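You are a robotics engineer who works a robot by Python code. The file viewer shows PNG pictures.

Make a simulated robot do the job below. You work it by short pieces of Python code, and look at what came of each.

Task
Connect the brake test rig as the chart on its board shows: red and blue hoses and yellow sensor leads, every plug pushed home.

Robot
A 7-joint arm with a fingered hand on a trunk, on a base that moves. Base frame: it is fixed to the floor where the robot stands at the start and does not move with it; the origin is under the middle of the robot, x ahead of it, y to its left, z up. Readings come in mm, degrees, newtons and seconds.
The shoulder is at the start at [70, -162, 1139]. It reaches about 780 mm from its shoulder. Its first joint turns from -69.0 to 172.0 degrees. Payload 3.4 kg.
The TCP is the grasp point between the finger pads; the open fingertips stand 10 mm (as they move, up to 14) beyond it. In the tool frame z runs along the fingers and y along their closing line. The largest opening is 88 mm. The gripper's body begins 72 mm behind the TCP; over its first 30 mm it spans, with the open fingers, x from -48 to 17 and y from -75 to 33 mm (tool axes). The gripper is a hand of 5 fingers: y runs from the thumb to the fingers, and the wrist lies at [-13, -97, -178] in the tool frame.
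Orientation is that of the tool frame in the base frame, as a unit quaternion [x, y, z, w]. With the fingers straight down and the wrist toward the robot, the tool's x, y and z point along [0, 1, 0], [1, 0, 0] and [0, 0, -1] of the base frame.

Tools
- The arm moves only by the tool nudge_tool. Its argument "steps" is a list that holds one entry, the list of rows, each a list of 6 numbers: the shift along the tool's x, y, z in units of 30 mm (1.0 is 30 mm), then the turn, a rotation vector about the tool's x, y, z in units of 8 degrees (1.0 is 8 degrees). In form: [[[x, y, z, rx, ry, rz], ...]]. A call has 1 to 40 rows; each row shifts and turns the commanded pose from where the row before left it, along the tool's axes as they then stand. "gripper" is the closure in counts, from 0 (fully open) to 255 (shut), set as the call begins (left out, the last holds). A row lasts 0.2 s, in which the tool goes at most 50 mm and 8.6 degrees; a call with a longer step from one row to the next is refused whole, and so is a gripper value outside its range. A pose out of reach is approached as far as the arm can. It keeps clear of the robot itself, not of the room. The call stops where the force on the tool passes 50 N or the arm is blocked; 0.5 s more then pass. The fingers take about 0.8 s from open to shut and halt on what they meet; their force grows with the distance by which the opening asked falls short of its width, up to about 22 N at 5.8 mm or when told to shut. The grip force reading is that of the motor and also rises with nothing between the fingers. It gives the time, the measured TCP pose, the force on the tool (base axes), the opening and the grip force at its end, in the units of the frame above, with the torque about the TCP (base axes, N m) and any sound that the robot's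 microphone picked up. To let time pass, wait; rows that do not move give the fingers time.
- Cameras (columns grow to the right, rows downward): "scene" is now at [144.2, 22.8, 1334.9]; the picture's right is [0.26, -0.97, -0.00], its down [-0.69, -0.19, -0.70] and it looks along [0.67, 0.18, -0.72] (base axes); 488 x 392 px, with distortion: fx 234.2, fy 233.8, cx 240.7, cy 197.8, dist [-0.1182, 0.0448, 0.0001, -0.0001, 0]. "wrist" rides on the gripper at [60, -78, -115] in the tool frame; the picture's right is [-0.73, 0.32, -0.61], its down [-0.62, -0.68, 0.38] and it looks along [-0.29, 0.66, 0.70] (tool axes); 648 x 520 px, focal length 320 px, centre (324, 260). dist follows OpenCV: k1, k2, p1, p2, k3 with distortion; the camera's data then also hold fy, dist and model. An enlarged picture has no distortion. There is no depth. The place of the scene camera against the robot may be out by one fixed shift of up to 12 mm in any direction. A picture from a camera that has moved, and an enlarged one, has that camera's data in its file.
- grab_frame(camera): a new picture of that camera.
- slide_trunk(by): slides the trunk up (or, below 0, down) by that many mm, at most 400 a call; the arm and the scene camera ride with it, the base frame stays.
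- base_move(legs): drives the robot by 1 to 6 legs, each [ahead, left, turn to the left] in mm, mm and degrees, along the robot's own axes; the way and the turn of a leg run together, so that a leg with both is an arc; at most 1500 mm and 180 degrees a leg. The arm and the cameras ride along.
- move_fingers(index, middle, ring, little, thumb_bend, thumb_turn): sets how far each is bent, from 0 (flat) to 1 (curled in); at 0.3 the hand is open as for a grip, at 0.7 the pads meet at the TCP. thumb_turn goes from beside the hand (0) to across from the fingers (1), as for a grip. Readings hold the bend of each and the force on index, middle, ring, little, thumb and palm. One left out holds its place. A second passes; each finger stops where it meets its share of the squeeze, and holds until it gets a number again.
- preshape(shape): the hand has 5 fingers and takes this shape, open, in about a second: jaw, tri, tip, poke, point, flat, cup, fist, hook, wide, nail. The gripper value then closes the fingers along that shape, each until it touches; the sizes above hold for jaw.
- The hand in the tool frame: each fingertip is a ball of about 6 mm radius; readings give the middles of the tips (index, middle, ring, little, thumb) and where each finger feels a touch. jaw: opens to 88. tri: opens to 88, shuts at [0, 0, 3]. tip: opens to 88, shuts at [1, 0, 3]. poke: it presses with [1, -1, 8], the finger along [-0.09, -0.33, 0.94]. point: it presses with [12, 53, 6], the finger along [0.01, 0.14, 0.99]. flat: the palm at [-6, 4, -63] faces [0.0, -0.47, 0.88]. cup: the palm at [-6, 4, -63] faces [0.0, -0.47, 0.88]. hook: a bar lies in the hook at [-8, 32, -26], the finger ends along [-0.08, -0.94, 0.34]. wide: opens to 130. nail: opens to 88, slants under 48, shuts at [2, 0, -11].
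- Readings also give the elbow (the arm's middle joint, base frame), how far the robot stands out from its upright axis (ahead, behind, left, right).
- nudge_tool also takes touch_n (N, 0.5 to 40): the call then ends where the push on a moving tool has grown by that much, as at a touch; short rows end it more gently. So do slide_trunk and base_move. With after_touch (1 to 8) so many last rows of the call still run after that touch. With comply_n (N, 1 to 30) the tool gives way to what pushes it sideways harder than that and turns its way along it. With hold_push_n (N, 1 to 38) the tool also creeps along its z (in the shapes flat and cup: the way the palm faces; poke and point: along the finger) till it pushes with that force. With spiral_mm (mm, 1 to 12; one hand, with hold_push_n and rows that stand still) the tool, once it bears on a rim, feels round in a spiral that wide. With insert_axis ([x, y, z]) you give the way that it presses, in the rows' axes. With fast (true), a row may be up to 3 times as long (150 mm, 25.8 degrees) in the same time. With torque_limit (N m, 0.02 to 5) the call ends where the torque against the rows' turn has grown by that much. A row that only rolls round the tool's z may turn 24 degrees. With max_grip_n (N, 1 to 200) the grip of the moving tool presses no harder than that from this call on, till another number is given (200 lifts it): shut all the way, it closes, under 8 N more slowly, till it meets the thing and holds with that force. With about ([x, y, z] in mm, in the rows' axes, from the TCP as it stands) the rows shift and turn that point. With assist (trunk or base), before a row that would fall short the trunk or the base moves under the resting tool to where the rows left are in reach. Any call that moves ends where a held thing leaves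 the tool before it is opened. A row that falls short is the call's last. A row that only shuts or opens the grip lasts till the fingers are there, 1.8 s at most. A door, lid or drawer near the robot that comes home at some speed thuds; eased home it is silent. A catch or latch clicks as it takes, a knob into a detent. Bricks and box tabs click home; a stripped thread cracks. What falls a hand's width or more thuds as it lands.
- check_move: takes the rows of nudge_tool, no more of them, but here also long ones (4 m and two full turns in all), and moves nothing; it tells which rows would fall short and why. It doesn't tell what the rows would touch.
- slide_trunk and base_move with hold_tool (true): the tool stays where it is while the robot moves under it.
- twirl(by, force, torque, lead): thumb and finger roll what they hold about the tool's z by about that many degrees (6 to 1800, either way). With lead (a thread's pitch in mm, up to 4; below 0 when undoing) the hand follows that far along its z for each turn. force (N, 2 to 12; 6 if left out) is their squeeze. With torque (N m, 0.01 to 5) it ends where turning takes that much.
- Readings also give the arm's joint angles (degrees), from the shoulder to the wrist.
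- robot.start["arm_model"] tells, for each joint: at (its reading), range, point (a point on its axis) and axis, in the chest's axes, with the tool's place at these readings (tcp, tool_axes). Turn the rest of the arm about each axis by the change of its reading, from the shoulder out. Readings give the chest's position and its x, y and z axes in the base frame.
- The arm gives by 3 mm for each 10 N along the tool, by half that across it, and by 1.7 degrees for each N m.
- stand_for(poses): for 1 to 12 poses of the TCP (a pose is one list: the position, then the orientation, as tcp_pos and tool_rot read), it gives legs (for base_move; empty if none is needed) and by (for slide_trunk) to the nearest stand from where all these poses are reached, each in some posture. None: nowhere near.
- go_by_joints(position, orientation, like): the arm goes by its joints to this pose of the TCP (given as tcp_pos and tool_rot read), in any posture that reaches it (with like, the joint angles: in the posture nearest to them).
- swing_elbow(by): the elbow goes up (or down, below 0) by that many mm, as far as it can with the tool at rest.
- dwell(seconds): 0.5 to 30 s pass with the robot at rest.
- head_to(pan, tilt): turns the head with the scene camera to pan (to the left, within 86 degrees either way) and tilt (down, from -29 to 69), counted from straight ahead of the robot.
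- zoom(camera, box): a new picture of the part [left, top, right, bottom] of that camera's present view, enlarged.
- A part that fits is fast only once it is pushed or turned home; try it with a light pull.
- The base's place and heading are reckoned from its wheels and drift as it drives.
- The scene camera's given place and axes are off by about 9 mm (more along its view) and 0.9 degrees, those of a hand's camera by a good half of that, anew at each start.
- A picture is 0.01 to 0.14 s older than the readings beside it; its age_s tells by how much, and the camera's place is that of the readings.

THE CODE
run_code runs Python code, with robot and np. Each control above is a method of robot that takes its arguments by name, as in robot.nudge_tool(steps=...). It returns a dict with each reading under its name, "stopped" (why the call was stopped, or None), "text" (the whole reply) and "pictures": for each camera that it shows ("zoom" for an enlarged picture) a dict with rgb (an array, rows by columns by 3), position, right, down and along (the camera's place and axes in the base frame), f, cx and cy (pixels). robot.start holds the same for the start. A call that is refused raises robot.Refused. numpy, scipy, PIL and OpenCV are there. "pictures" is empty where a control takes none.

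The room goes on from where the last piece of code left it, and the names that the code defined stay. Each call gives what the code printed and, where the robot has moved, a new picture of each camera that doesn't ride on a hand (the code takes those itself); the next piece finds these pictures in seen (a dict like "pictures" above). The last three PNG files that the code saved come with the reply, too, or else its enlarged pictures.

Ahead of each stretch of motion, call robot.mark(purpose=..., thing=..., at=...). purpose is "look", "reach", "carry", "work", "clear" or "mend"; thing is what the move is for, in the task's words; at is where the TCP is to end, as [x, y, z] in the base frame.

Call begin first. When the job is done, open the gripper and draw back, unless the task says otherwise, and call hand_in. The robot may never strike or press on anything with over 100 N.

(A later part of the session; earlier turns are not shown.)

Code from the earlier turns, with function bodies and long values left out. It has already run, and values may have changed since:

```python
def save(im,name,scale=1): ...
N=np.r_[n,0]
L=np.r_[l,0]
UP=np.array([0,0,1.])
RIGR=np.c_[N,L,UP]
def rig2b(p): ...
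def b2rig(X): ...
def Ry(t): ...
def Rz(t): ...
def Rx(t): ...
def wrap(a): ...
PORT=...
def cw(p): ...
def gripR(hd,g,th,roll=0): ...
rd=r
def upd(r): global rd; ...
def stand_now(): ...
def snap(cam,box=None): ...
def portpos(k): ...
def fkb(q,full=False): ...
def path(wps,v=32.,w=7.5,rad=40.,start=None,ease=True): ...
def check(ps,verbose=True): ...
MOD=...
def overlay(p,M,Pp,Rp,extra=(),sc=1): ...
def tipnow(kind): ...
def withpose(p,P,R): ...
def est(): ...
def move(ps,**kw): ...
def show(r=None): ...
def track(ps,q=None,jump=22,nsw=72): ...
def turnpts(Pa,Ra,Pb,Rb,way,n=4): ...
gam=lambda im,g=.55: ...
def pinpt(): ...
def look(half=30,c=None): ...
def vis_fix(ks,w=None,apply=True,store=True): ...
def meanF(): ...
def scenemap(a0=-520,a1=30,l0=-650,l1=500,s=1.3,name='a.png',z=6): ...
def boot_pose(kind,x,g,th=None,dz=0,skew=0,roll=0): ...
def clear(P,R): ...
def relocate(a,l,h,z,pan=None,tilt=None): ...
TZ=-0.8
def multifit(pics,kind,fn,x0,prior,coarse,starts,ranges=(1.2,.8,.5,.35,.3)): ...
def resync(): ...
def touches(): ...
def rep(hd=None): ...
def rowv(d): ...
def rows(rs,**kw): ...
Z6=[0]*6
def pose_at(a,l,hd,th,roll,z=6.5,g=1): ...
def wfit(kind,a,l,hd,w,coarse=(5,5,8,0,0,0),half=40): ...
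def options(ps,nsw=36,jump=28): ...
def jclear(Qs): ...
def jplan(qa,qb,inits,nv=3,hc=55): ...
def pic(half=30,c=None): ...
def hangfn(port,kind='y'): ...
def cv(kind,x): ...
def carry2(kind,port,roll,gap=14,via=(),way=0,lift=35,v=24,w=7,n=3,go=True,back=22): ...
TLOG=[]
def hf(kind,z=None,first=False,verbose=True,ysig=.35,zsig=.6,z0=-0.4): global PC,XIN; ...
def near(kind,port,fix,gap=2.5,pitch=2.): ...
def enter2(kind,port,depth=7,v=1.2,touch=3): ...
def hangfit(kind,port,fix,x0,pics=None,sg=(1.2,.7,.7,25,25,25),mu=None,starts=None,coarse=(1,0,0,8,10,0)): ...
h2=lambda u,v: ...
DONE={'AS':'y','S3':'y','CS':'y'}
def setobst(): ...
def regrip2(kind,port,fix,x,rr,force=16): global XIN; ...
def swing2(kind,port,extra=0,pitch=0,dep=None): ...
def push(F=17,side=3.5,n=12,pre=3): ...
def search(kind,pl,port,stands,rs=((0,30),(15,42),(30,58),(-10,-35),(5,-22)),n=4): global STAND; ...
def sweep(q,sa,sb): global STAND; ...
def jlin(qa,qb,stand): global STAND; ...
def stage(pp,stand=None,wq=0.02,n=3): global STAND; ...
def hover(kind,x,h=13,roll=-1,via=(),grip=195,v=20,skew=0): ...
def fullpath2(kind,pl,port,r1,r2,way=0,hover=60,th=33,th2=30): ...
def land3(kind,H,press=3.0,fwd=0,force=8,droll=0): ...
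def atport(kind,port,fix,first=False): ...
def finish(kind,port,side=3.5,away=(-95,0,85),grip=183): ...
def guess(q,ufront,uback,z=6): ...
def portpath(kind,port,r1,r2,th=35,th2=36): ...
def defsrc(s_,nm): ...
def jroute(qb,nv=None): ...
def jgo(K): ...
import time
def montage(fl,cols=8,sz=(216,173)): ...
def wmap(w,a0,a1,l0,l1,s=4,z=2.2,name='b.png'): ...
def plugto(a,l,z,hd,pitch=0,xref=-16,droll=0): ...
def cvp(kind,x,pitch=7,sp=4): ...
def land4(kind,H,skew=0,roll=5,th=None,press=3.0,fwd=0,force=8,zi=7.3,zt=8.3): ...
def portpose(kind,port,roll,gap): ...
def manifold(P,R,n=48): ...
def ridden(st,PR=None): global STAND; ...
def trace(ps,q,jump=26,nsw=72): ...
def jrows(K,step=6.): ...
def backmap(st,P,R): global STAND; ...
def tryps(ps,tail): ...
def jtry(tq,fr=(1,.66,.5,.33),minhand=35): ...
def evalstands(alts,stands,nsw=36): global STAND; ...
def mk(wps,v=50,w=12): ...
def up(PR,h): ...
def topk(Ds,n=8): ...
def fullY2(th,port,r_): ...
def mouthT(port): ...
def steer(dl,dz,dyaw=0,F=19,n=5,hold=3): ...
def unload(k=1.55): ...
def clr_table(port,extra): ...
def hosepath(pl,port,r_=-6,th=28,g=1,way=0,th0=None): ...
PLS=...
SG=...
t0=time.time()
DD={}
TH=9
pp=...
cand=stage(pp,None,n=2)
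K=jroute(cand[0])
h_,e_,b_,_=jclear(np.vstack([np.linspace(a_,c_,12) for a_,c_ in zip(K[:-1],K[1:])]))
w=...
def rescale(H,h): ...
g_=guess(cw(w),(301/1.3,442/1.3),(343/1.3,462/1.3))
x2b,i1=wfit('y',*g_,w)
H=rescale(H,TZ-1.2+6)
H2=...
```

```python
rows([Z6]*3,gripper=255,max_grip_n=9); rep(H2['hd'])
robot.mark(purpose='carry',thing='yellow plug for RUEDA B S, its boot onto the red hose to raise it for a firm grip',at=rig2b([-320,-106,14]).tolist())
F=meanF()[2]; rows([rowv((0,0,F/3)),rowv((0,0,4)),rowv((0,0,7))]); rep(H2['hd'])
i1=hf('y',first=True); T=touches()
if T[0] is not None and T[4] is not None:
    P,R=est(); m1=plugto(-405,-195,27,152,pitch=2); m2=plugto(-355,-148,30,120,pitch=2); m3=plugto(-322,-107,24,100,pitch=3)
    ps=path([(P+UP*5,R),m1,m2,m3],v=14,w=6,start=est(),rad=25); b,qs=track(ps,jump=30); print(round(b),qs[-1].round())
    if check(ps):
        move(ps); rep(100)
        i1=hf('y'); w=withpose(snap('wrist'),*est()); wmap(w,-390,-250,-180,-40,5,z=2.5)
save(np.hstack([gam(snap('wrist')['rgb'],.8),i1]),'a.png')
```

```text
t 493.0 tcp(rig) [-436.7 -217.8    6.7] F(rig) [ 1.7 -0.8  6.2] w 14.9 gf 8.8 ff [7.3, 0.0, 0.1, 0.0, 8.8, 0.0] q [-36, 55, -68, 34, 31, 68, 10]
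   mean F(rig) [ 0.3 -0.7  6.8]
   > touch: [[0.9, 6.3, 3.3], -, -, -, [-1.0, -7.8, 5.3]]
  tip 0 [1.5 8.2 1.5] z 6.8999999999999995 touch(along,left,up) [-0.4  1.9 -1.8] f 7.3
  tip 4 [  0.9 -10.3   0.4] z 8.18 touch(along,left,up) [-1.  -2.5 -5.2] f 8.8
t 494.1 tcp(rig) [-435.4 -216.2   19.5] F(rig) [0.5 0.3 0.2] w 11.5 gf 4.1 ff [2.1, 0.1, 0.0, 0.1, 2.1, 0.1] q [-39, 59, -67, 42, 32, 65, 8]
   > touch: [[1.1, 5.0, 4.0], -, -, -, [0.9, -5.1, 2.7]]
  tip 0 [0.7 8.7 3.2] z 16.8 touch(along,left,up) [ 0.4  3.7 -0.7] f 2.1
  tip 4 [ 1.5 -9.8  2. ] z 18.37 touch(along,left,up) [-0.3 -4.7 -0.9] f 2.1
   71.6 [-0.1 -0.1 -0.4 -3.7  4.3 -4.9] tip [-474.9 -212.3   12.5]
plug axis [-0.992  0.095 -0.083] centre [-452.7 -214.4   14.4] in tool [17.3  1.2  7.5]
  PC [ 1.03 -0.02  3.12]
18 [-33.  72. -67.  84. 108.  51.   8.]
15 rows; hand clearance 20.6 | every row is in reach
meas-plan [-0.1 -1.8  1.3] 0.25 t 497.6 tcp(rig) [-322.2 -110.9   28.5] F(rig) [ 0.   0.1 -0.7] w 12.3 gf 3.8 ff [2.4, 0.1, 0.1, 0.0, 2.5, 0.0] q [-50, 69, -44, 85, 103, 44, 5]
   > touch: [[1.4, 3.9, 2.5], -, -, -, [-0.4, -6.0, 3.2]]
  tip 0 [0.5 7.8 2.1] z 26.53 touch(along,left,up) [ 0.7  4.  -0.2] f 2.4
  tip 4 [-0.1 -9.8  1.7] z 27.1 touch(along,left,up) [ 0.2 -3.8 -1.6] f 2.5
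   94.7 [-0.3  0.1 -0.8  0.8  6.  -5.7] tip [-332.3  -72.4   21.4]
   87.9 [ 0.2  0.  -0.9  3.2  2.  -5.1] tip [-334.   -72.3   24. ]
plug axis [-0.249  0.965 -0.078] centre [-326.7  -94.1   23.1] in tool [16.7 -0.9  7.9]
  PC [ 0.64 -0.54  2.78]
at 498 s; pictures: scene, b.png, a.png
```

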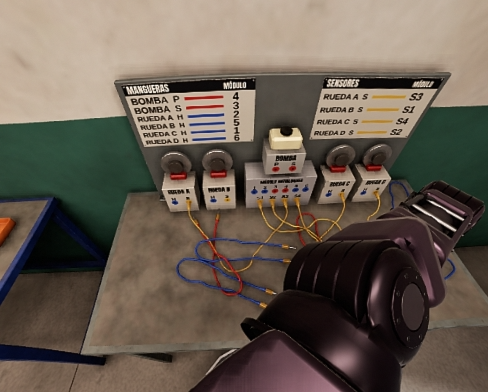

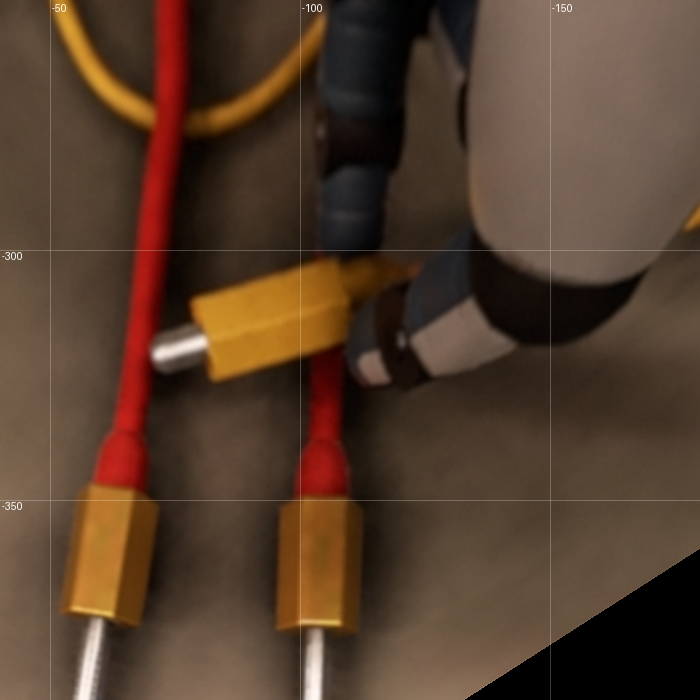

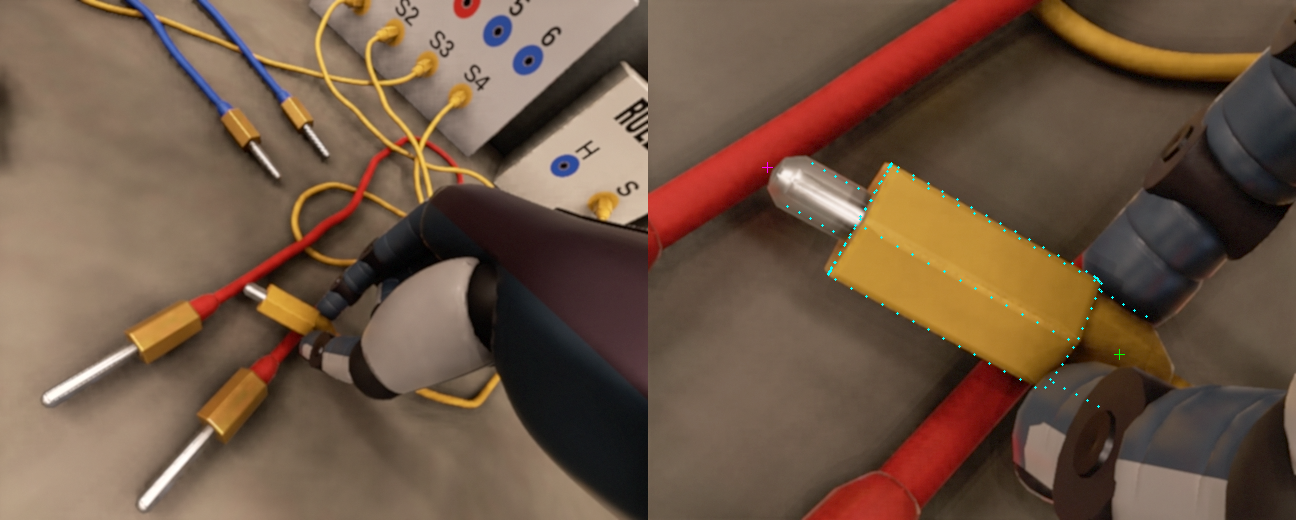

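```python
Pt,Rt=plugto(-318,-105,13.0,101,pitch=4.5)
move(path([(Pt,Rt)],v=4.5,w=3,start=est(),ease=False)+[(Pt,Rt)]); rep(101)
TH=32; BACK=6.5; xg=np.array([-324,-84,108,TZ+4,0,0]); Pg,Rg=boot_pose('y',xg,1,roll=12); robot.mark(purpose='reach',thing='yellow plug for RUEDA B S, by its hexagon',at=Pg.tolist())
P,R=est(); ps=[(P,R),(P+UP*.3,R),(P+UP*2,R)]+path([(P+UP*12,R),(Pg+UP*19,Rg)],start=(P+UP*2,R),v=9,w=7,ease=False,rad=6)[1:]
if check(ps):
    move(ps,gripper=190); w=withpose(snap('wrist'),*est()); wmap(w,-390,-250,-160,-20,5,z=9); save(gam(w['rgb'],.8),'a.png',1.5)
```

```text
meas-plan [-0.4  1.7 -1.4] 0.29 t 499.7 tcp(rig) [-317.3 -105.1   14.6] F(rig) [-1.  -0.3  2. ] w 11.0 gf 4.0 ff [2.4, 0.1, 0.0, 0.1, 2.6, 0.1] q [-48, 66, -43, 83, 106, 41, 4]
   > touch: [[0.9, 4.6, 4.1], -, -, -, [0.1, -5.5, 2.7]]
  tip 0 [0.8 9.1 2. ] z 13.440000000000001 touch(along,left,up) [ 0.5  4.5 -2. ] f 2.4
  tip 4 [-0.1 -9.8  1.7] z 13.930000000000001 touch(along,left,up) [ 0.3 -4.3 -1. ] f 2.6
7 rows; hand clearance 16.0 | every row is in reach
meas-plan [ 0.9 -0.9 -1.8] 0.26 t 502.3 tcp(rig) [-319.1  -93.3   28.3] F(rig) [-0.2  0.2 -0.7] w 22.1 gf 0.1 ff [0.1, 0.0, 0.1, 0.0, 0.0, 0.0] q [-38, 69, -54, 68, 61, 44, 61]
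at 502 s; pictures: scene, b.png, a.png
```

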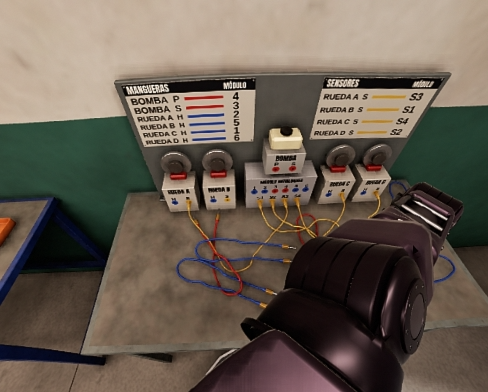

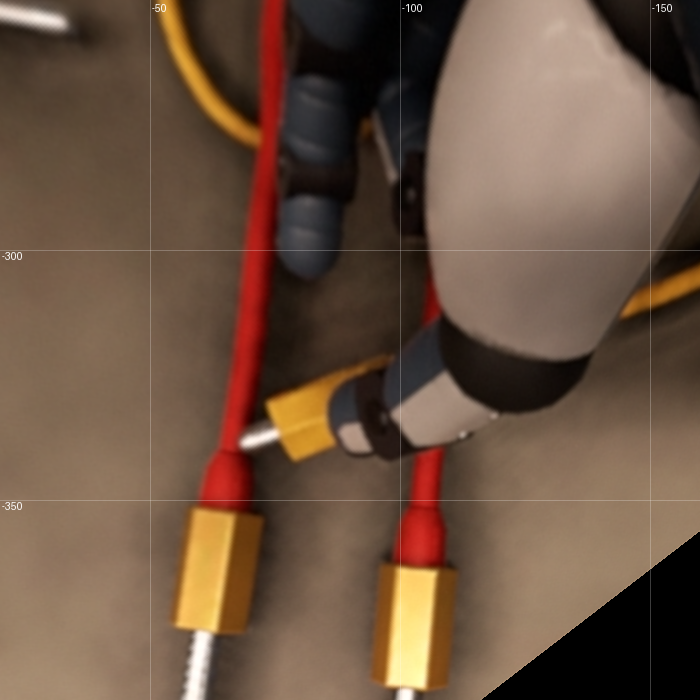

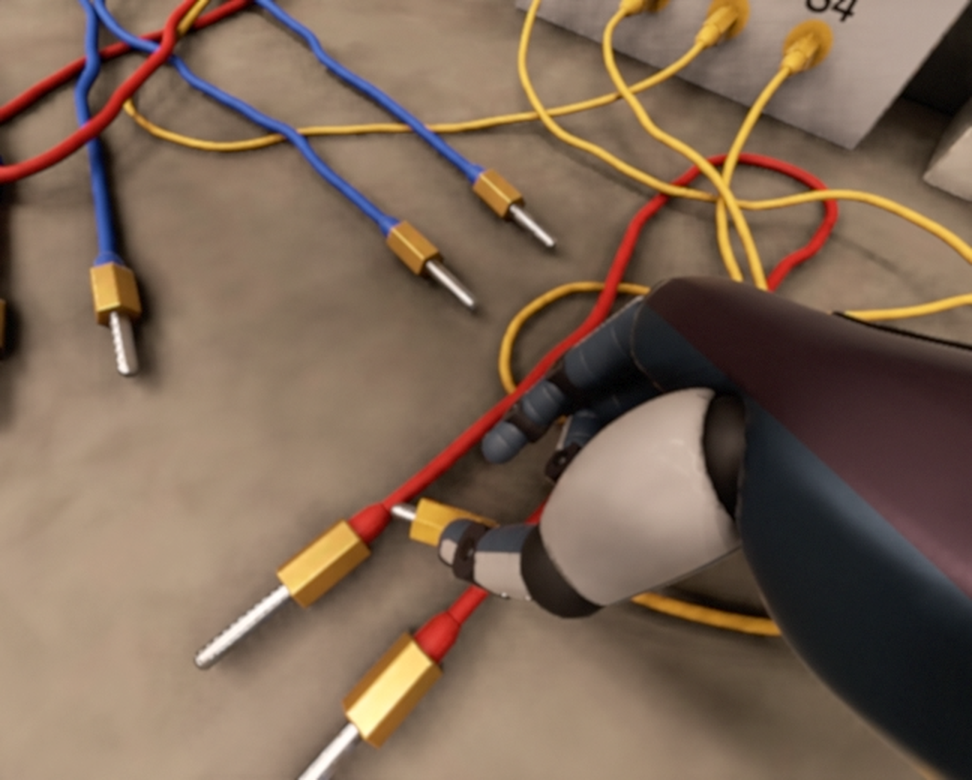

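```python
def cvf(kind,mu,sg=(3,3,6,2,4,8),zs=()):
    """free plug: mu=(a,l,heading,axis height,pitch,roll)"""
    mu=np.array(mu,float); w,p0=look(34 if kind=='y' else 46,rig2b([mu[0],mu[1],mu[3]]))
    fn=lambda y:(rig2b([y[0],y[1],y[3]]),RIGR@Rz(np.radians(y[2]))@Ry(np.radians(y[4]))@Rx(np.radians(y[5])))
    y=multifit([p0]+list(zs),kind,fn,mu,lambda y:(np.array(y)-mu)/np.array(sg),(4,4,8,0,0,0),[(0,0,0,0,0,0),(0,0,2,0,2,8),(0,0,-2,0,-2,-8),(0,0,0,0,0,20),(0,0,0,0,0,-20)]); Pp,Rp=fn(y)
    h_=y[2]; B=Pp-Rp[:,0]*BACK; d=(B-pinpt())@(RIGR@Rz(np.radians(h_))); ax=est()[1]@gripR(0,1,TH).T[:,0]; dy=wrap(h_-np.degrees(np.arctan2(ax@L,ax@N)))
    print('target - pinch (along,left,up)',d.round(2),'yaw',round(dy,1),'axis height',round(b2rig(B)[2],1))
    save(np.hstack([gam(w['rgb'],.8),gam(overlay(p0,MOD[kind],Pp,Rp,extra=[pinpt(),B]),.7)]),'a.png')
    return dict(d=d,dy=dy,hd=h_,B=B,x=np.array([y[0],y[1],h_,TZ,0,0]),y=y,Pp=Pp,Rp=Rp,z=p0)
xg=np.array([-332,-87,111,TZ+3,0,0]); Pg,Rg=boot_pose('y',xg,1,roll=16)
move(path([(Pg+UP*13,Rg)],start=est(),v=7,w=4,ease=False))
H=cvf('y',[-332,-87,111,8.5,4,0])
```

```text
meas-plan [ 0.5 -1.4 -0.2] 0.51 t 503.6 tcp(rig) [-327.2  -96.4   23.3] F(rig) [-0.  -0.8  0.4] w 22.1 gf 0.0 ff [0.0, 0.0, 0.1, 0.0, 0.0, 0.0] q [-35, 69, -58, 67, 55, 41, 66]
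   88.7 [-331.28  -87.7   110.67    8.04    1.52    5.76]
   87.4 [-331.51  -88.26  110.1    10.2     4.55    9.23]
   71.4 [-331.87  -88.57  110.63   10.91    5.86   22.63]
target - pinch (along,left,up) [  0.75  -0.02 -11.96] yaw -0.2 axis height 8.2
at 504 s; pictures: scene, a.png
```

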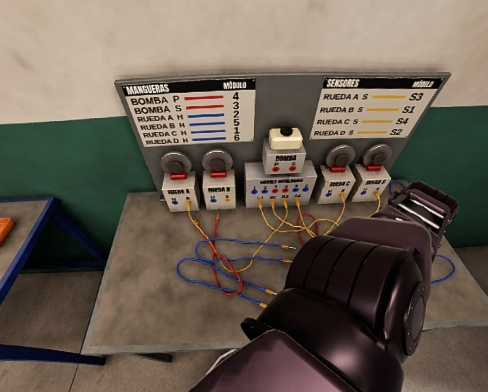

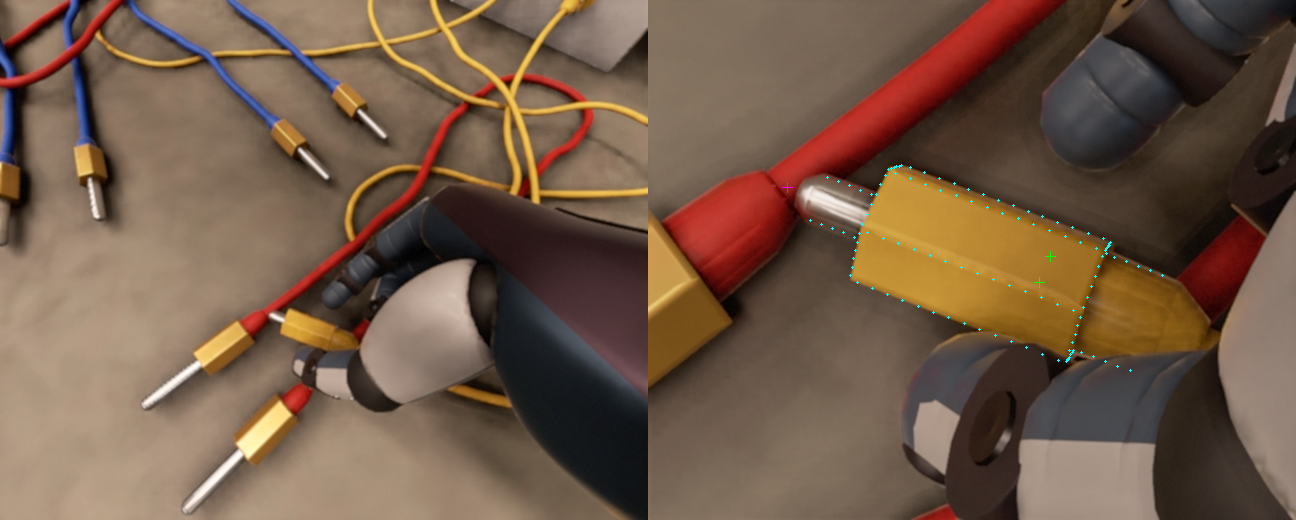

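```python
H=rescale(H,8.9); print(b2rig(H['B']))
if land4('y',H,roll=16,press=2.2,force=8,zi=6.2,zt=7.2,fwd=0.3):
    rows([rowv(Rz(np.radians(H['hd']))@np.array([0,0.8,0]))]+[Z6]*4,gripper=255,max_grip_n=8); rep(H['hd'])
    XIN=np.array([0,0,0,0,3,-24.]); TLOG.clear(); i1=hf('y',zsig=1.5,z0=0); save(i1,'a.png',1.5)
```

```text
[-329.118  -93.871    8.9  ]
6 rows; hand clearance 8.1 | every row is in reach
meas-plan [0.9 3.5 1.5] 0.34 t 505.2 tcp(rig) [-326.8  -92.1   12.9] F(rig) [ 0.9 -0.4  3.6] w 23.8 gf 0.0 ff [3.0, 0.0, 0.0, 0.0, 0.0, 0.1] q [-32, 67, -58, 64, 52, 41, 68]
   mean F(rig) [ 0.9 -0.7  3.6]
   > touch: [[-3.7, 15.8, 8.8], -, -, -, -]
  tip 0 [ 1.5 15.7  2.5] z 8.71 touch(along,left,up) [-1.1  2.1 -7.8] f 3.0
  tip 4 [ -0.3 -17.7   2.3] z 17.1 touch(along,left,up) None f 0.0
t 507.2 tcp(rig) [-328.7  -93.4   12.1] F(rig) [-0.   0.3 -0.6] w 11.5 gf 3.5 ff [2.6, 0.0, 0.0, 0.0, 2.8, 0.0] q [-33, 67, -58, 64, 53, 41, 68]
   mean F(rig) [-0.1  0.1 -0. ]
   > touch: [[1.0, 6.5, 2.1], -, -, -, [-0.1, -7.3, 2.7]]
  tip 0 [0.8 9.9 2.9] z 8.26 touch(along,left,up) [-0.2  3.   1.7] f 2.6
  tip 4 [  0.1 -11.7   2. ] z 14.64 touch(along,left,up) [ 0.2 -4.  -1.9] f 2.8
   58.9 [ -3.4  -0.    0.2  -0.8   2.  -18.5] tip [-338.8  -67.7    9.5]
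plug axis [-0.35   0.936 -0.042] centre [-330.9  -88.7   10.5] in tool [ 3.1 -0.3  4.1]
  PC [ 0.45 -0.37  2.42]
at 507 s; pictures: scene, a.png
```

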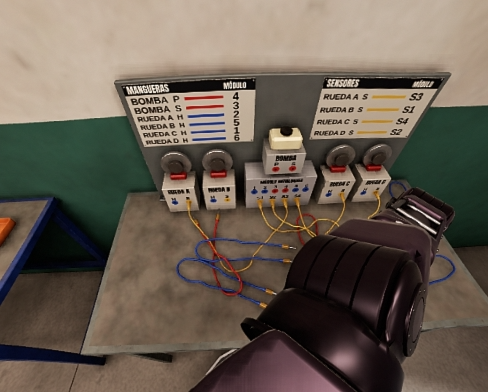

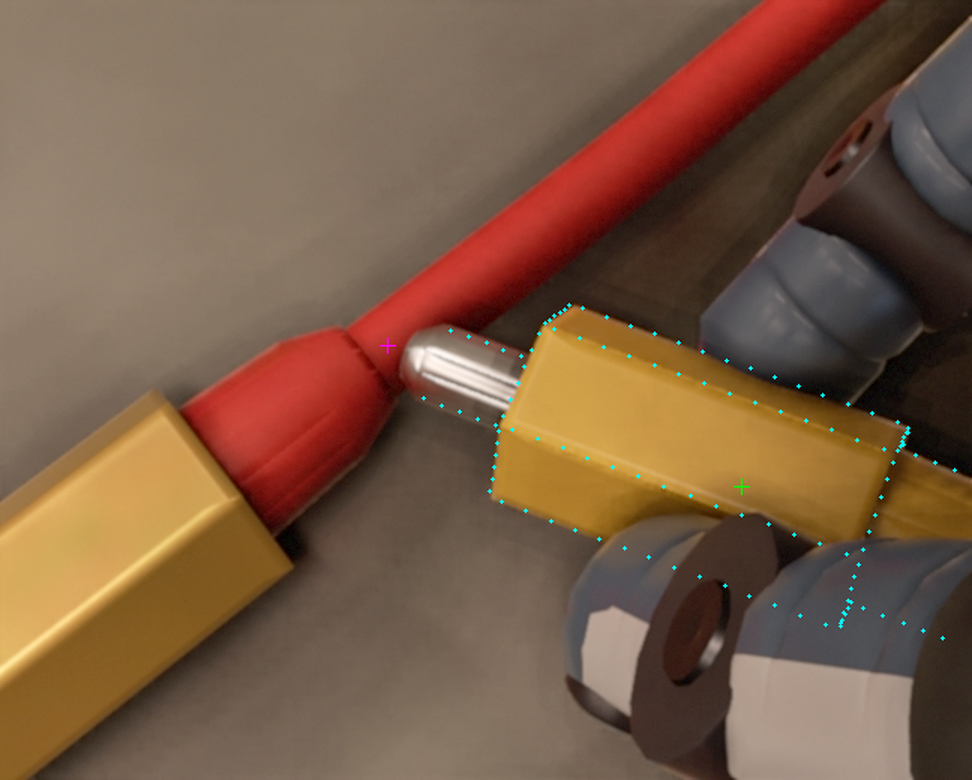

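```python
robot.mark(purpose='carry',thing='yellow plug to RUEDA B S',at=(portpos('BS')-N*25).tolist())
rows([rowv((0,0,3)),rowv((0,0,5)),rowv((0,0,8))]+[rowv((0,0,8))]*3,gripper=255,max_grip_n=18); rep(H['hd'])
TLOG.clear(); i1=hf('y',zsig=1.5,z0=0); save(i1,'a.png')
DONE['BS']='y'; setobst()
for th in (22,30,38): print(th,[clear(*pose_at(-59,243,0,th,r_,7.5))[[0,1,2,3,4,5,8,10,11,13,15,17,18,19,20]].min() for r_ in (0,)],clear(*pose_at(-59,243,0,th,0,7.5)))
del DONE['BS']; setobst()
SG=[(-680,l_,h_,z_) for l_ in (145,225,300,375) for h_ in (15,30,45,60,75) for z_ in (340,420,500,565)]
def bs_path(r_):
    Pt,Rt=portpose('y','BS',r_,14); return mk([plugto(-150,170,75,40,xref=0,droll=-10),(Pt-N*25+UP*5,Rt),(Pt,Rt),(Pt+N*38,Rt)])
DBS=evalstands([(r_,bs_path(r_)) for r_ in (0,15)],SG); topk([DBS],4)
DR={}
for nm,port in (('R1b','4'),('R1a','P')):
    DR[nm]=evalstands([(1,hosepath(PLS[nm],port))],SG); print(nm); topk([DR[nm]],3)
print('all'); _=topk([DBS,DR['R1b'],DR['R1a']],4)
```

```text
t 508.8 tcp(rig) [-330.   -93.3   52.4] F(rig) [ 0.5 -0.4  0.8] w 10.5 gf 8.7 ff [7.1, 0.0, 0.1, 0.0, 7.1, 0.0] q [-41, 75, -55, 76, 62, 42, 60]
   > touch: [[0.7, 5.9, 1.9], -, -, -, [0.2, -6.7, 2.2]]
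  tip 0 [0.8 8.7 2.6] z 48.3 touch(along,left,up) [-0.4  2.5  1.3] f 7.1
  tip 4 [ -0.2 -10.3   2.3] z 53.3 touch(along,left,up) [ 0.3 -3.5 -0.7] f 7.1
   66.8 [ -3.2  -0.1  -0.5   1.2   0.7 -16.8] tip [-341.   -67.8   49.3]
plug axis [-0.374  0.927 -0.012] centre [-332.6  -88.6   49.6] in tool [ 2.9 -0.4  4.4]
  PC [ 0.4  -0.34  2.17]
22 [np.int64(18)] [97 69 51 32 49 48 16 41 24 11 18 23 24 22 25 26 28 29 25 32 31 61 57 64 62]
30 [np.int64(18)] [104  76  48  39  40  45  15  39  32  11  22  20  22  18  20  19  21  49  44  51  49  81  76  84  81]
38 [np.int64(12)] [ 99  70  40  32  29  41  14  36  40  10  26  17  18  13  15  12  14  69  63  71  67 100  95  96  86]
(-680, 375, 60, 565) [(30, 15)]
       [-35   6  60  90  22 -36  69] [ 24  23  99  54 -41 -40  81]
(-680, 375, 45, 565) [(27, 0)]
       [-31  15  41  93  11 -39  81] [ 29  13  69  46 -70 -42 116]
(-680, 375, 75, 565) [(26, 15)]
       [ -8   3 116  82  31 -53  13] [  4  30 107  48 -29 -42  88]
(-680, 300, 60, 565) [(25, 15)]
       [-34   6  48  98   4 -42  90] [ 28  16  90  59 -47 -44  94]
R1b
(-680, 300, 75, 565) [(34, 1)]
       [ 31  13 110  73 -66 -40  89] [-32  37  66  36  -8 -43 120]
(-680, 375, 60, 340) [(33, 1)]
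       [ 82  13 110 111 -63 -33  24] [124  66 104  77 -41  -8 -46]
(-680, 225, 75, 565) [(33, 1)]
       [ 43  11 115  71 -88 -34 101] [  3  29 109  54 -49 -41  88]
R1a
(-680, 375, 75, 420) [(26, 1)]
       [ -35  111  -55  112   30  -47 -131] [  -8  111 -120   80  -20   -4  -76]
(-680, 300, 75, 420) [(26, 1)]
       [ 61   7 113 111 -42 -42  22] [113  62  96  92 -61 -18 -10]
(-680, 225, 75, 565) [(26, 1)]
       [ 48   2 116  78 -71 -22  72] [ 29  29 112  85 -53 -50  56]
all
(-680, 375, 60, 500) [(23, 0), (32, 1), (23, 1)]
       [-35   4  67 104  25 -50  66] [ 34  17  98  70 -60 -39  80]
       [ 51   9 114  89 -59 -32  54] [  7  39 107  52 -38 -40  65]
       [ 61   3 123  99 -23 -28   0] [ 51  42 113  82 -52 -42  24]
(-680, 375, 60, 420) [(21, 15), (28, 1), (25, 1)]
       [   7  108 -107  117  -28  -55 -122] [ -38  107  -42   87   53  -29 -151]
       [ 62  10 111 102 -58 -38  40] [ 28  45 116  68 -44 -45  37]
       [ 73   3 120 112 -29 -35  -6] [ 95  51 104  88 -64 -27  -1]
(-680, 225, 75, 565) [(21, 15), (33, 1), (26, 1)]
       [-39   4  49 100  -4 -46 109] [ 29  22 107  58 -56 -41  94]
       [ 43  11 115  71 -88 -34 101] [  3  29 109  54 -49 -41  88]
       [ 48   2 116  78 -71 -22  72] [ 29  29 112  85 -53 -50  56]
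(-680, 300, 75, 565) [(21, 15), (34, 1), (24, 1)]
       [  9   2 122  93  20 -56   8] [ 20  26 110  56 -43 -42  86]
       [ 31  13 110  73 -66 -40  89] [-32  37  66  36  -8 -43 120]
       [ 42   5 118  83 -45 -26  47] [ 15  35 118  77 -43 -52  55]
at 509 s; pictures: scene, a.png
```

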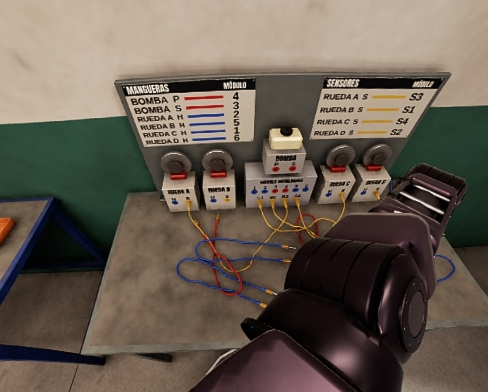

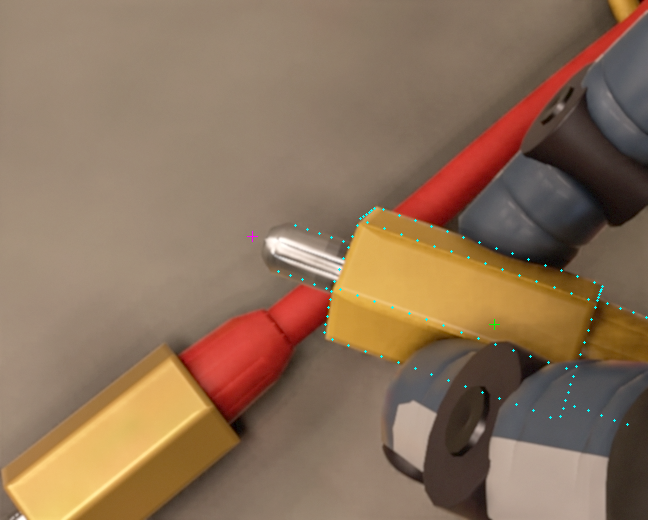

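```python
s0=stand_now(); st=(-680,315,60,s0[3]); qn=np.array(rd['joint angles'])
Pt,Rt=portpose('y','BS',10,14); best=[]
for hd_e,ae,le in ((50,-135,170),(65,-135,185),(45,-135,150),(65,-145,150)):
    Pe,Re=plugto(ae,le,80,hd_e,xref=0,droll=-10)
    STAND=st; Q,val=options(mk([(Pe,Re),(Pt-N*25+UP*5,Rt),(Pt,Rt),(Pt+N*38,Rt)],v=25,w=7),nsw=72,jump=26); STAND=None
    k=(Q[:,5]<-20)&(Q[:,1]>5)&(Q[:,2]<80)
    if np.any(k):
        sc_=np.minimum(val,22)-.01*np.abs(Q-qn).sum(1); i=np.nonzero(k)[0][sc_[k].argmax()]; print(hd_e,round(val[i]),Q[i].round().astype(int),b2rig(fkb(Q[i])[0]).round(),jlin(qn,Q[i],None),sweep(Q[i],s0,st)); best.append(Q[i])
K=jplan(qn,best[1],[[qn+(best[1]-qn)*.5]])
```

```text
50 25 [-41  15  46  92  18 -34  82] [-191. -129.   81.] {'hand': 17, 'elbow': 213, 'body': 108, 'dev': 183, 'len': 452, 'sink': 32} (82, -677)
65 23 [-43  20  44  88  42 -27  55] [-186. -116.   81.] {'hand': 19, 'elbow': 219, 'body': 132, 'dev': 155, 'len': 386, 'sink': 32} (82, -677)
45 26 [-39  13  49  92  17 -35  82] [-196. -149.   81.] {'hand': 18, 'elbow': 211, 'body': 98, 'dev': 193, 'len': 480, 'sink': 32} (82, -677)
65 24 [-42  16  52  85  55 -29  36] [-204. -147.   81.] {'hand': 19, 'elbow': 216, 'body': 115, 'dev': 164, 'len': 403, 'sink': 33} (82, -677)
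cost [461] len 236 clear hand/elbow/body 52.0 228.0 132.0
   [-41  75 -55  76  62  42  60] [-329.  -93.   53.]
   [-58  65 -12  66  41  42  58] [-220. -104.   83.]
   [-43  20  44  88  42 -27  55] [-186. -116.   81.]
at 509 s; pictures: none, as the robot has not moved
```

```python
ok=jtry(K[1],minhand=28) and jtry(K[2],minhand=28); T=touches()
if ok and T[0] is not None and T[4] is not None:
    relocate(*st,pan=-65,tilt=52); rep()
    i1=hf('y',zsig=1.5,z0=0); w=snap('wrist'); save(np.hstack([gam(w['rgb'],.8),i1]),'a.png')
    full=scenemap(-520,30,-350,500,1.3,'b.png')
```

```text
1 [-58.  65. -12.  66.  41.  42.  58.] [-220. -104.   83.] {'hand': 49, 'elbow': 280, 'body': 270, 'dev': 20, 'len': 123, 'sink': 0}
meas-plan [-0.6  0.   0. ] t 510.6 tcp(rig) [-220.7 -104.6   82.6] F(rig) [-0.2  0.1 -0.4] w 8.8 gf 7.9 ff [6.4, 0.0, 0.0, 0.0, 6.5, 0.0] q [-59, 65, -11, 66, 41, 42, 59]
   > touch: [[0.5, 6.3, 3.3], -, -, -, [1.4, -5.4, 2.8]]
1 [-43.  20.  44.  88.  42. -27.  55.] [-186. -116.   81.] {'hand': 73, 'elbow': 228, 'body': 132, 'dev': 42, 'len': 112, 'sink': 11}
meas-plan [-0.4 -0.1  0.3] t 512.9 tcp(rig) [-186.1 -115.8   81.7] F(rig) [ 0.3 -0.1 -0.4] w 10.7 gf 8.5 ff [6.8, 0.1, 0.1, 0.0, 6.9, 0.0] q [-43, 19, 45, 88, 42, -27, 54]
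   > touch: [[1.8, 6.5, 3.5], -, -, -, [2.1, -5.3, 2.0]]
t 515.1 tcp(rig) [-140.   173.9   82.4] F(rig) [-0.5 -0.5 -0.4] w 10.4 gf 7.5 ff [6.6, 0.0, 0.0, 0.0, 6.6, 0.0] q [-43, 19, 44, 88, 42, -27, 54]
   > touch: [[1.1, 5.2, 3.2], -, -, -, [-0.1, -6.3, 1.5]]
[('BH', 1.3, 0.6), ('AH', 1.2, 0.3), ('BS', 1.3, 0.7)]
[('6', 1.8, 1.4), ('5', 1.6, 1.4), ('2', 1.5, 1.0), ('1', 1.4, 1.0), ('S', 1.8, 1.3), ('P', 1.6, 1.1), ('4', 1.6, 1.3), ('3', 1.5, 1.2)]
[('DH', 2.4, 2.3), ('CH', 1.9, 1.9)]
rig [716.68  204.96  881.016  15.503] +- [1.331 1.426 0.782 0.075] sc 0.0012 cost 50.1 685
 ES [ -7.035   2.847 -24.033  -0.681  -0.048   0.341   0.   ] [ 2.107 -1.361  1.658] 
 EW [-2.559 -0.719  7.282 -0.03  -0.138 -0.105  0.001] +- [0.296 0.32  0.47  0.053 0.049 0.037 0.001]
stand [-684.1  312.6   59.9  563. ]
  tip 0 [0.8 8.7 2.6] z 79.00999999999999 touch(along,left,up) [-1.8  1.7  0.5] f 6.8
  tip 4 [ 0.7 -9.4  2. ] z 81.36999999999999 touch(along,left,up) [ 3.  -2.2 -1. ] f 6.6
   63.0 [ -2.8  -0.2  -0.5  -0.4  -2.3 -18.3] tip [-126.6  197.8   80.2]
plug axis [0.45  0.891 0.055] centre [-136.7  177.8   79. ] in tool [3.6 0.2 4.6]
  PC [0.58 0.05 2.34]
at 516 s; pictures: scene, z.png, a.png, b.png
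```

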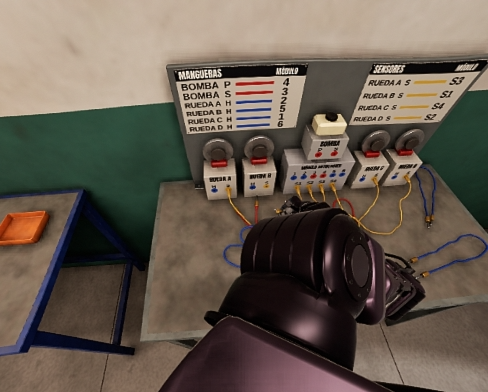

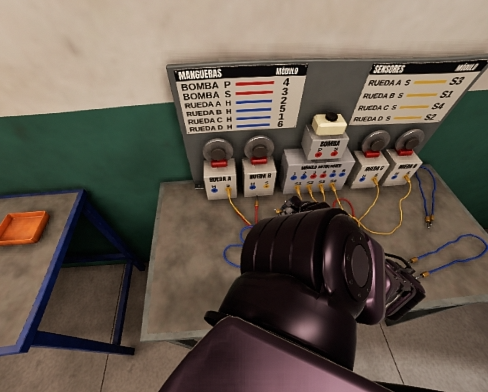

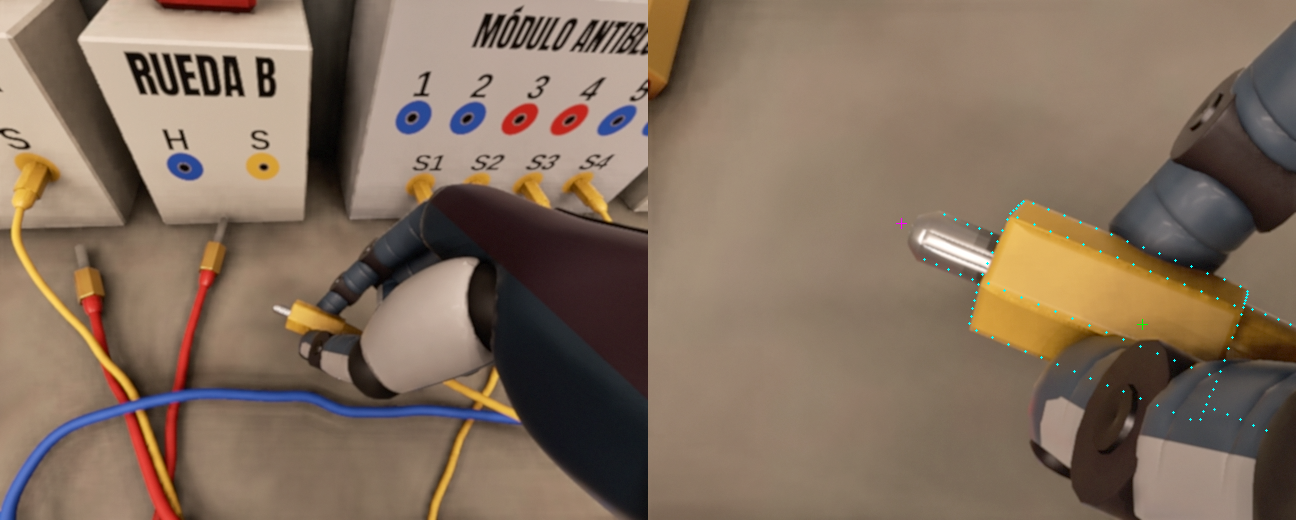

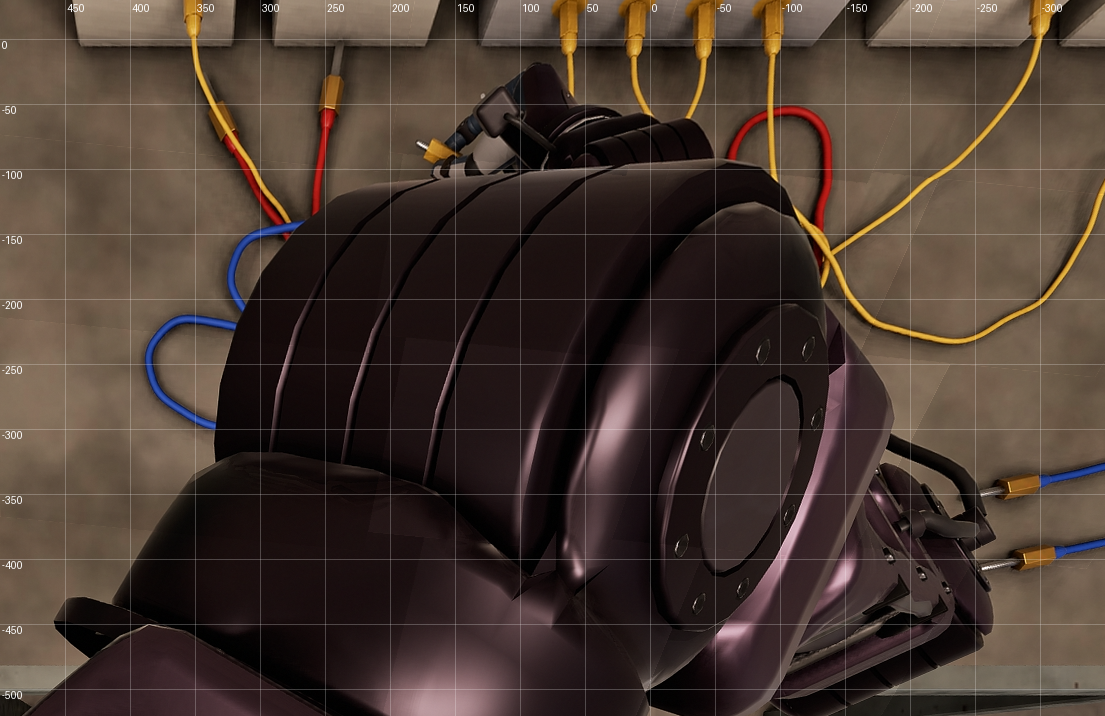

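```python
if carry2('y','BS',10,gap=12,lift=0.5,v=20,w=6,back=22,n=2):
    w=withpose(snap('wrist'),*est()); vis_fix(['BS','BH'],w); i2=hf('y',zsig=1.2,z0=0); print(tipnow('y')-b2rig(portpos('BS'))); save(np.hstack([gam(w['rgb'],.8),i2]),'b.png')
    if np.abs((tipnow('y')-b2rig(portpos('BS')))[1:]).max()<5:
        i1=near('y','BS',['BH'],gap=3,pitch=0.5)
        enter2('y','BS'); i2=pic(); save(np.hstack([i1,i2]),'a.png'); print(mouthT('BS'))
```

```text
15 rows, clear 13 margin 27 every row is in reach
meas-plan [-0.2  0.1  0.3] 0.08 t 520.2 tcp(rig) [-39.9 202.4  61.8] F(rig) [-0.   0.3 -1. ] w 11.0 gf 8.3 ff [6.8, 0.0, 0.1, 0.0, 6.8, 0.0] q [9, 14, 64, 69, -32, -62, 106]
   > touch: [[1.4, 5.8, 3.1], -, -, -, [1.6, -6.0, 2.1]]
  tip 0 [0.8 8.7 2.6] z 58.589999999999996 touch(along,left,up) [0.8 2.9 0.4] f 6.8
  tip 4 [ 0.7 -9.4  2. ] z 62.22 touch(along,left,up) [ 0.9 -3.4 -0.3] f 6.8
  hole BS off(l,z) [-0.24 -1.15] r 3.25 32
  hole BH off(l,z) [-0.16 -1.28] r 3.71 39
  fix [0.15 0.12 0.67]
   42.2 [ -3.6  -0.   -0.7   2.6  -0.7 -23.1] tip [-12.6 204.2  58.5]
   42.0 [ -3.4  -0.1  -0.7   3.9  -2.7 -23.1] tip [-12.4 204.6  59.5]
plug axis [ 0.997  0.058 -0.044] centre [-34.9 202.9  59.5] in tool [ 3.1 -0.3  4.5]
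  PC [0.92 0.02 2.42]
[-12.584   2.042   0.474]
meas-plan [ 0.5 -1.1 -1. ] 0.24 t 523.1 tcp(rig) [-29.  200.5  60.2] F(rig) [ 0.7 -0.3 -0.7] w 10.2 gf 8.1 ff [7.0, 0.1, 0.0, 0.0, 6.9, 0.0] q [11, 15, 64, 65, -36, -60, 111]
   > touch: [[2.1, 6.9, 3.3], -, -, -, [1.7, -6.2, 1.9]]
  hole BS off(l,z) [ 0.25 -0.28] r 3.24 31
  hole BH off(l,z) [ 0.51 -0.38] r 3.7 42
  fix [ 0.12 -0.45 -0.22]
   38.6 [ -2.9   0.1  -1.4   1.9  -4.9 -29.4] tip [ -1.8 200.4  58.8]
   36.7 [ -2.9   0.   -1.3   1.4  -4.7 -30.9] tip [ -1.8 200.2  58.8]
plug axis [ 0.998 -0.026  0.061] centre [-24.1 201.   57.4] in tool [ 3.8 -0.   5.1]
  PC [1.3  0.22 2.5 ]
  tip-port [-1.77 -1.68  0.75]
STOPPED: stopped in row 9: the force on the tool changed by as much as was asked; the commanded pose now lies on the row's line, as far along as the tool got
meas-plan [-5.2 -0.3 -0. ] 0.3 t 530.6 tcp(rig) [-26.9 202.3  58.5] F(rig) [-3.4 -3.7 -2.3] w 8.7 gf 12.8 ff [11.3, 0.0, 0.1, 0.0, 8.0, 0.0] q [12, 16, 64, 63, -36, -59, 112]
   > touch: [[6.7, 8.3, 3.1], -, -, -, [2.0, -3.4, 2.4]]
  tip 0 [5.4 8.6 3.2] z 58.33 touch(along,left,up) [1.1 0.1 0.8] f 11.3
  tip 4 [ 1.6 -7.5  0.6] z 61.43 touch(along,left,up) [ 1.  -3.9 -2. ] f 8.0
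(array([22.,  3., 19.]), array([ 19.,  67., -80.]), array([-3.419, -3.721, -2.3  ]))
at 531 s; pictures: scene, b.png, a.png
```

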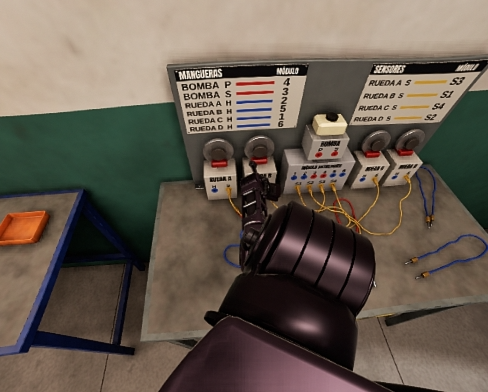

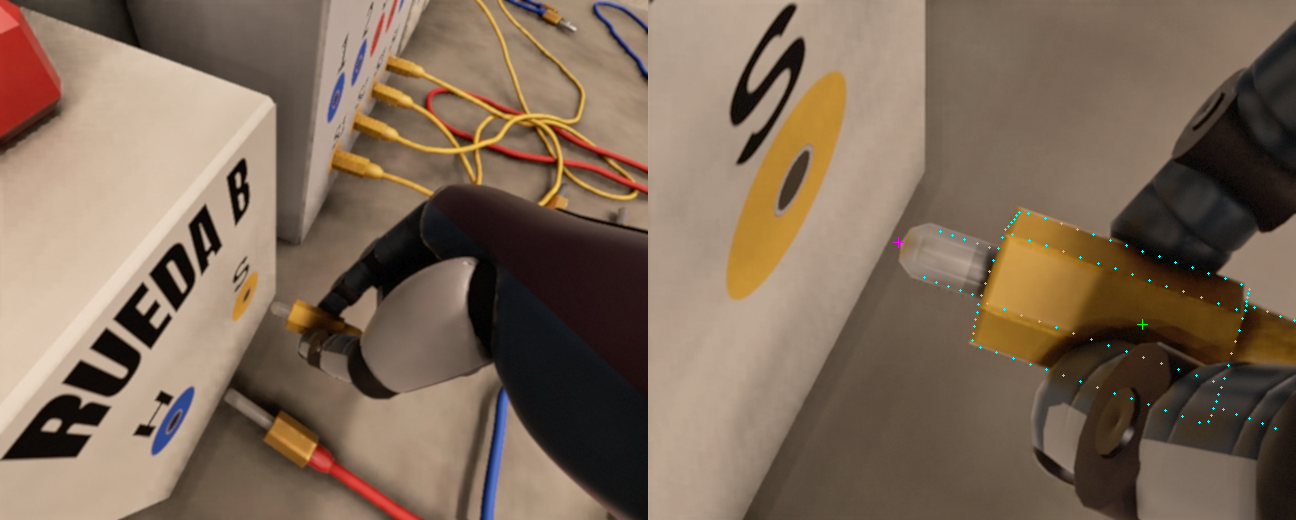

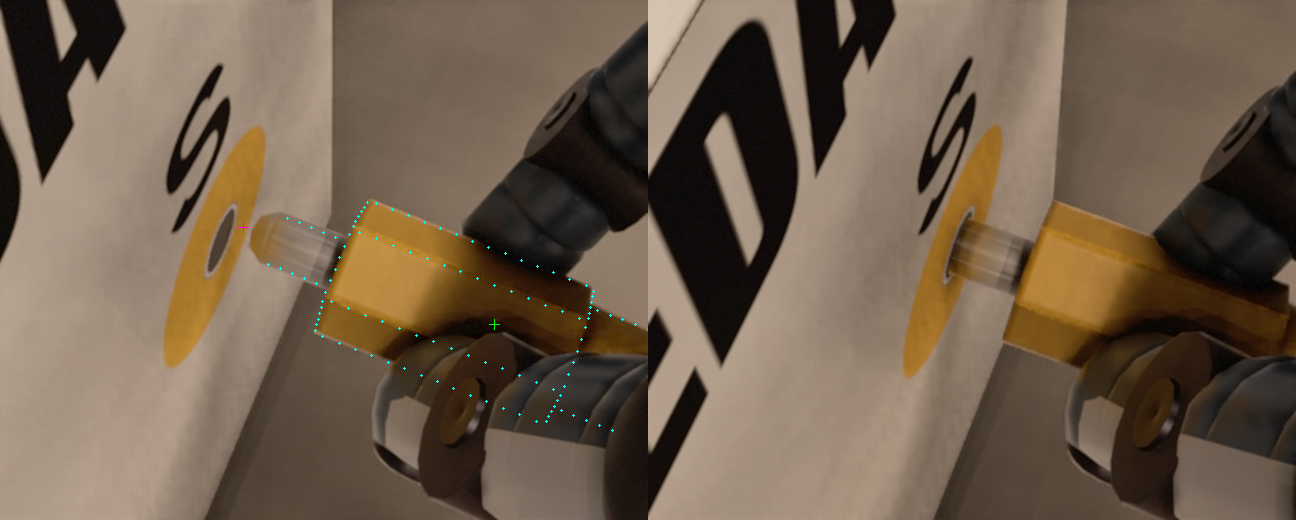

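```python
ok=steer(-1.5,-0.8,0,F=13,n=3,hold=7); print(mouthT('BS'))
if ok: print(finish('y','BS',side=0,away=(-85,10,60)))
else: save(pic(),'a.png',1.5)
```

```text
t 533.3 tcp(rig) [-20.2 202.8  57.8] F(rig) [-12.2  -0.8  -0.1] w 6.4 gf 18.1 ff [15.3, 0.0, 0.0, 0.0, 16.8, 0.0] q [13, 18, 64, 59, -37, -58, 113]
   mean F(rig) [-9.8 -0.5  0.5]
   > touch: [[1.1, 7.6, 2.6], -, -, -, [-0.4, -4.4, 1.6]]
  tip 0 [1.3 8.4 3.3] z 54.739999999999995 touch(along,left,up) [-0.5  0.7  0.6] f 15.3
  tip 4 [-2.3 -6.9  1. ] z 57.559999999999995 touch(along,left,up) [ 1.8 -2.6 -0. ] f 16.8
(array([ 8., 44.,  8.]), array([  8.,  29., -10.]), array([-9.75 , -0.544,  0.54 ]))
at 533 s; pictures: scene, a.png
```

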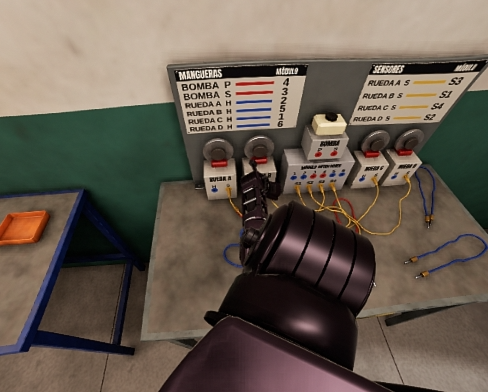

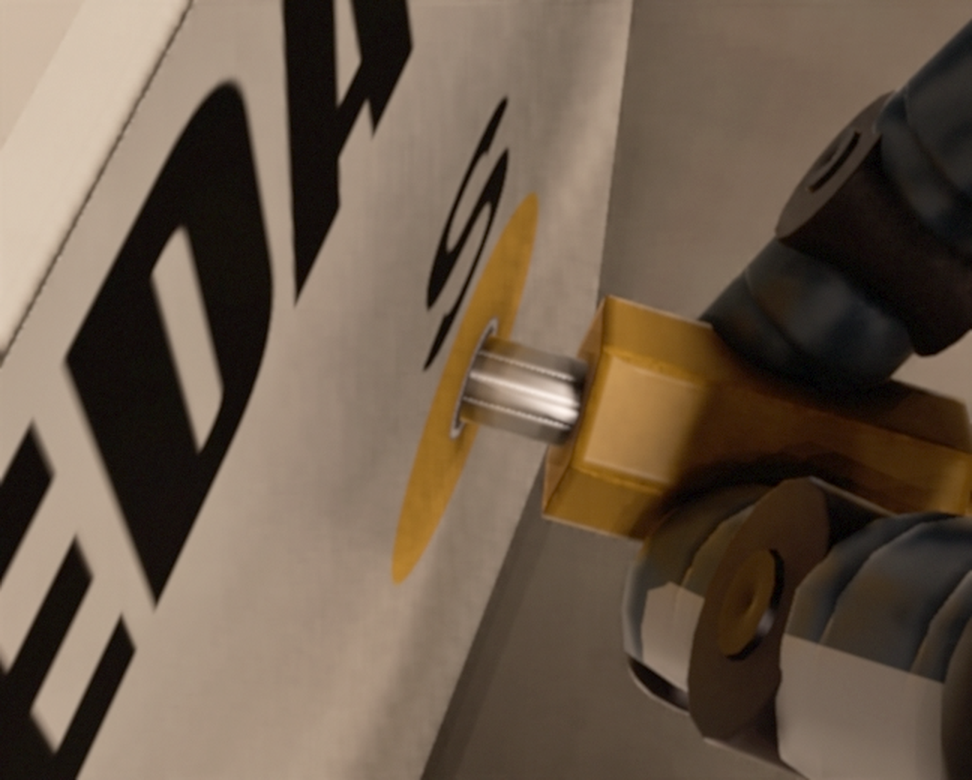

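```python
w=withpose(snap('wrist'),*est()); vis_fix(['BH'],w,store=False); w,z=look(30,portpos('BS')-N*16)
xh3,_=hangfit('y','BS',[],[3,0,0,0,-10,-20],pics=[z],sg=(1.5,.5,.5,8,8,15),starts=(-6,0,6)); Pp,Rp=hangfn('BS')(xh3)
print('pinch in plug frame',(Rp.T@(pinpt()-Pp)).round(1),'pinch - port',(b2rig(pinpt())-b2rig(portpos('BS'))).round(1))
save(gam(overlay(z,MOD['y'],Pp,Rp,extra=[pinpt()]),.7),'a.png',1.5)
```

```text
no hole
   48.8 [  3.1   0.4  -0.2   6.2 -11.  -19.3]
   40.7 [  3.    0.5  -0.1   6.2 -10.6  -9.7]
   31.1 [ 3.   0.2 -0.   5.5 -9.9 17.8]
pinch in plug frame [-0.3  1.6  2.5] pinch - port [-19.6   0.3  -2.7]
at 533 s; pictures: a.png
```

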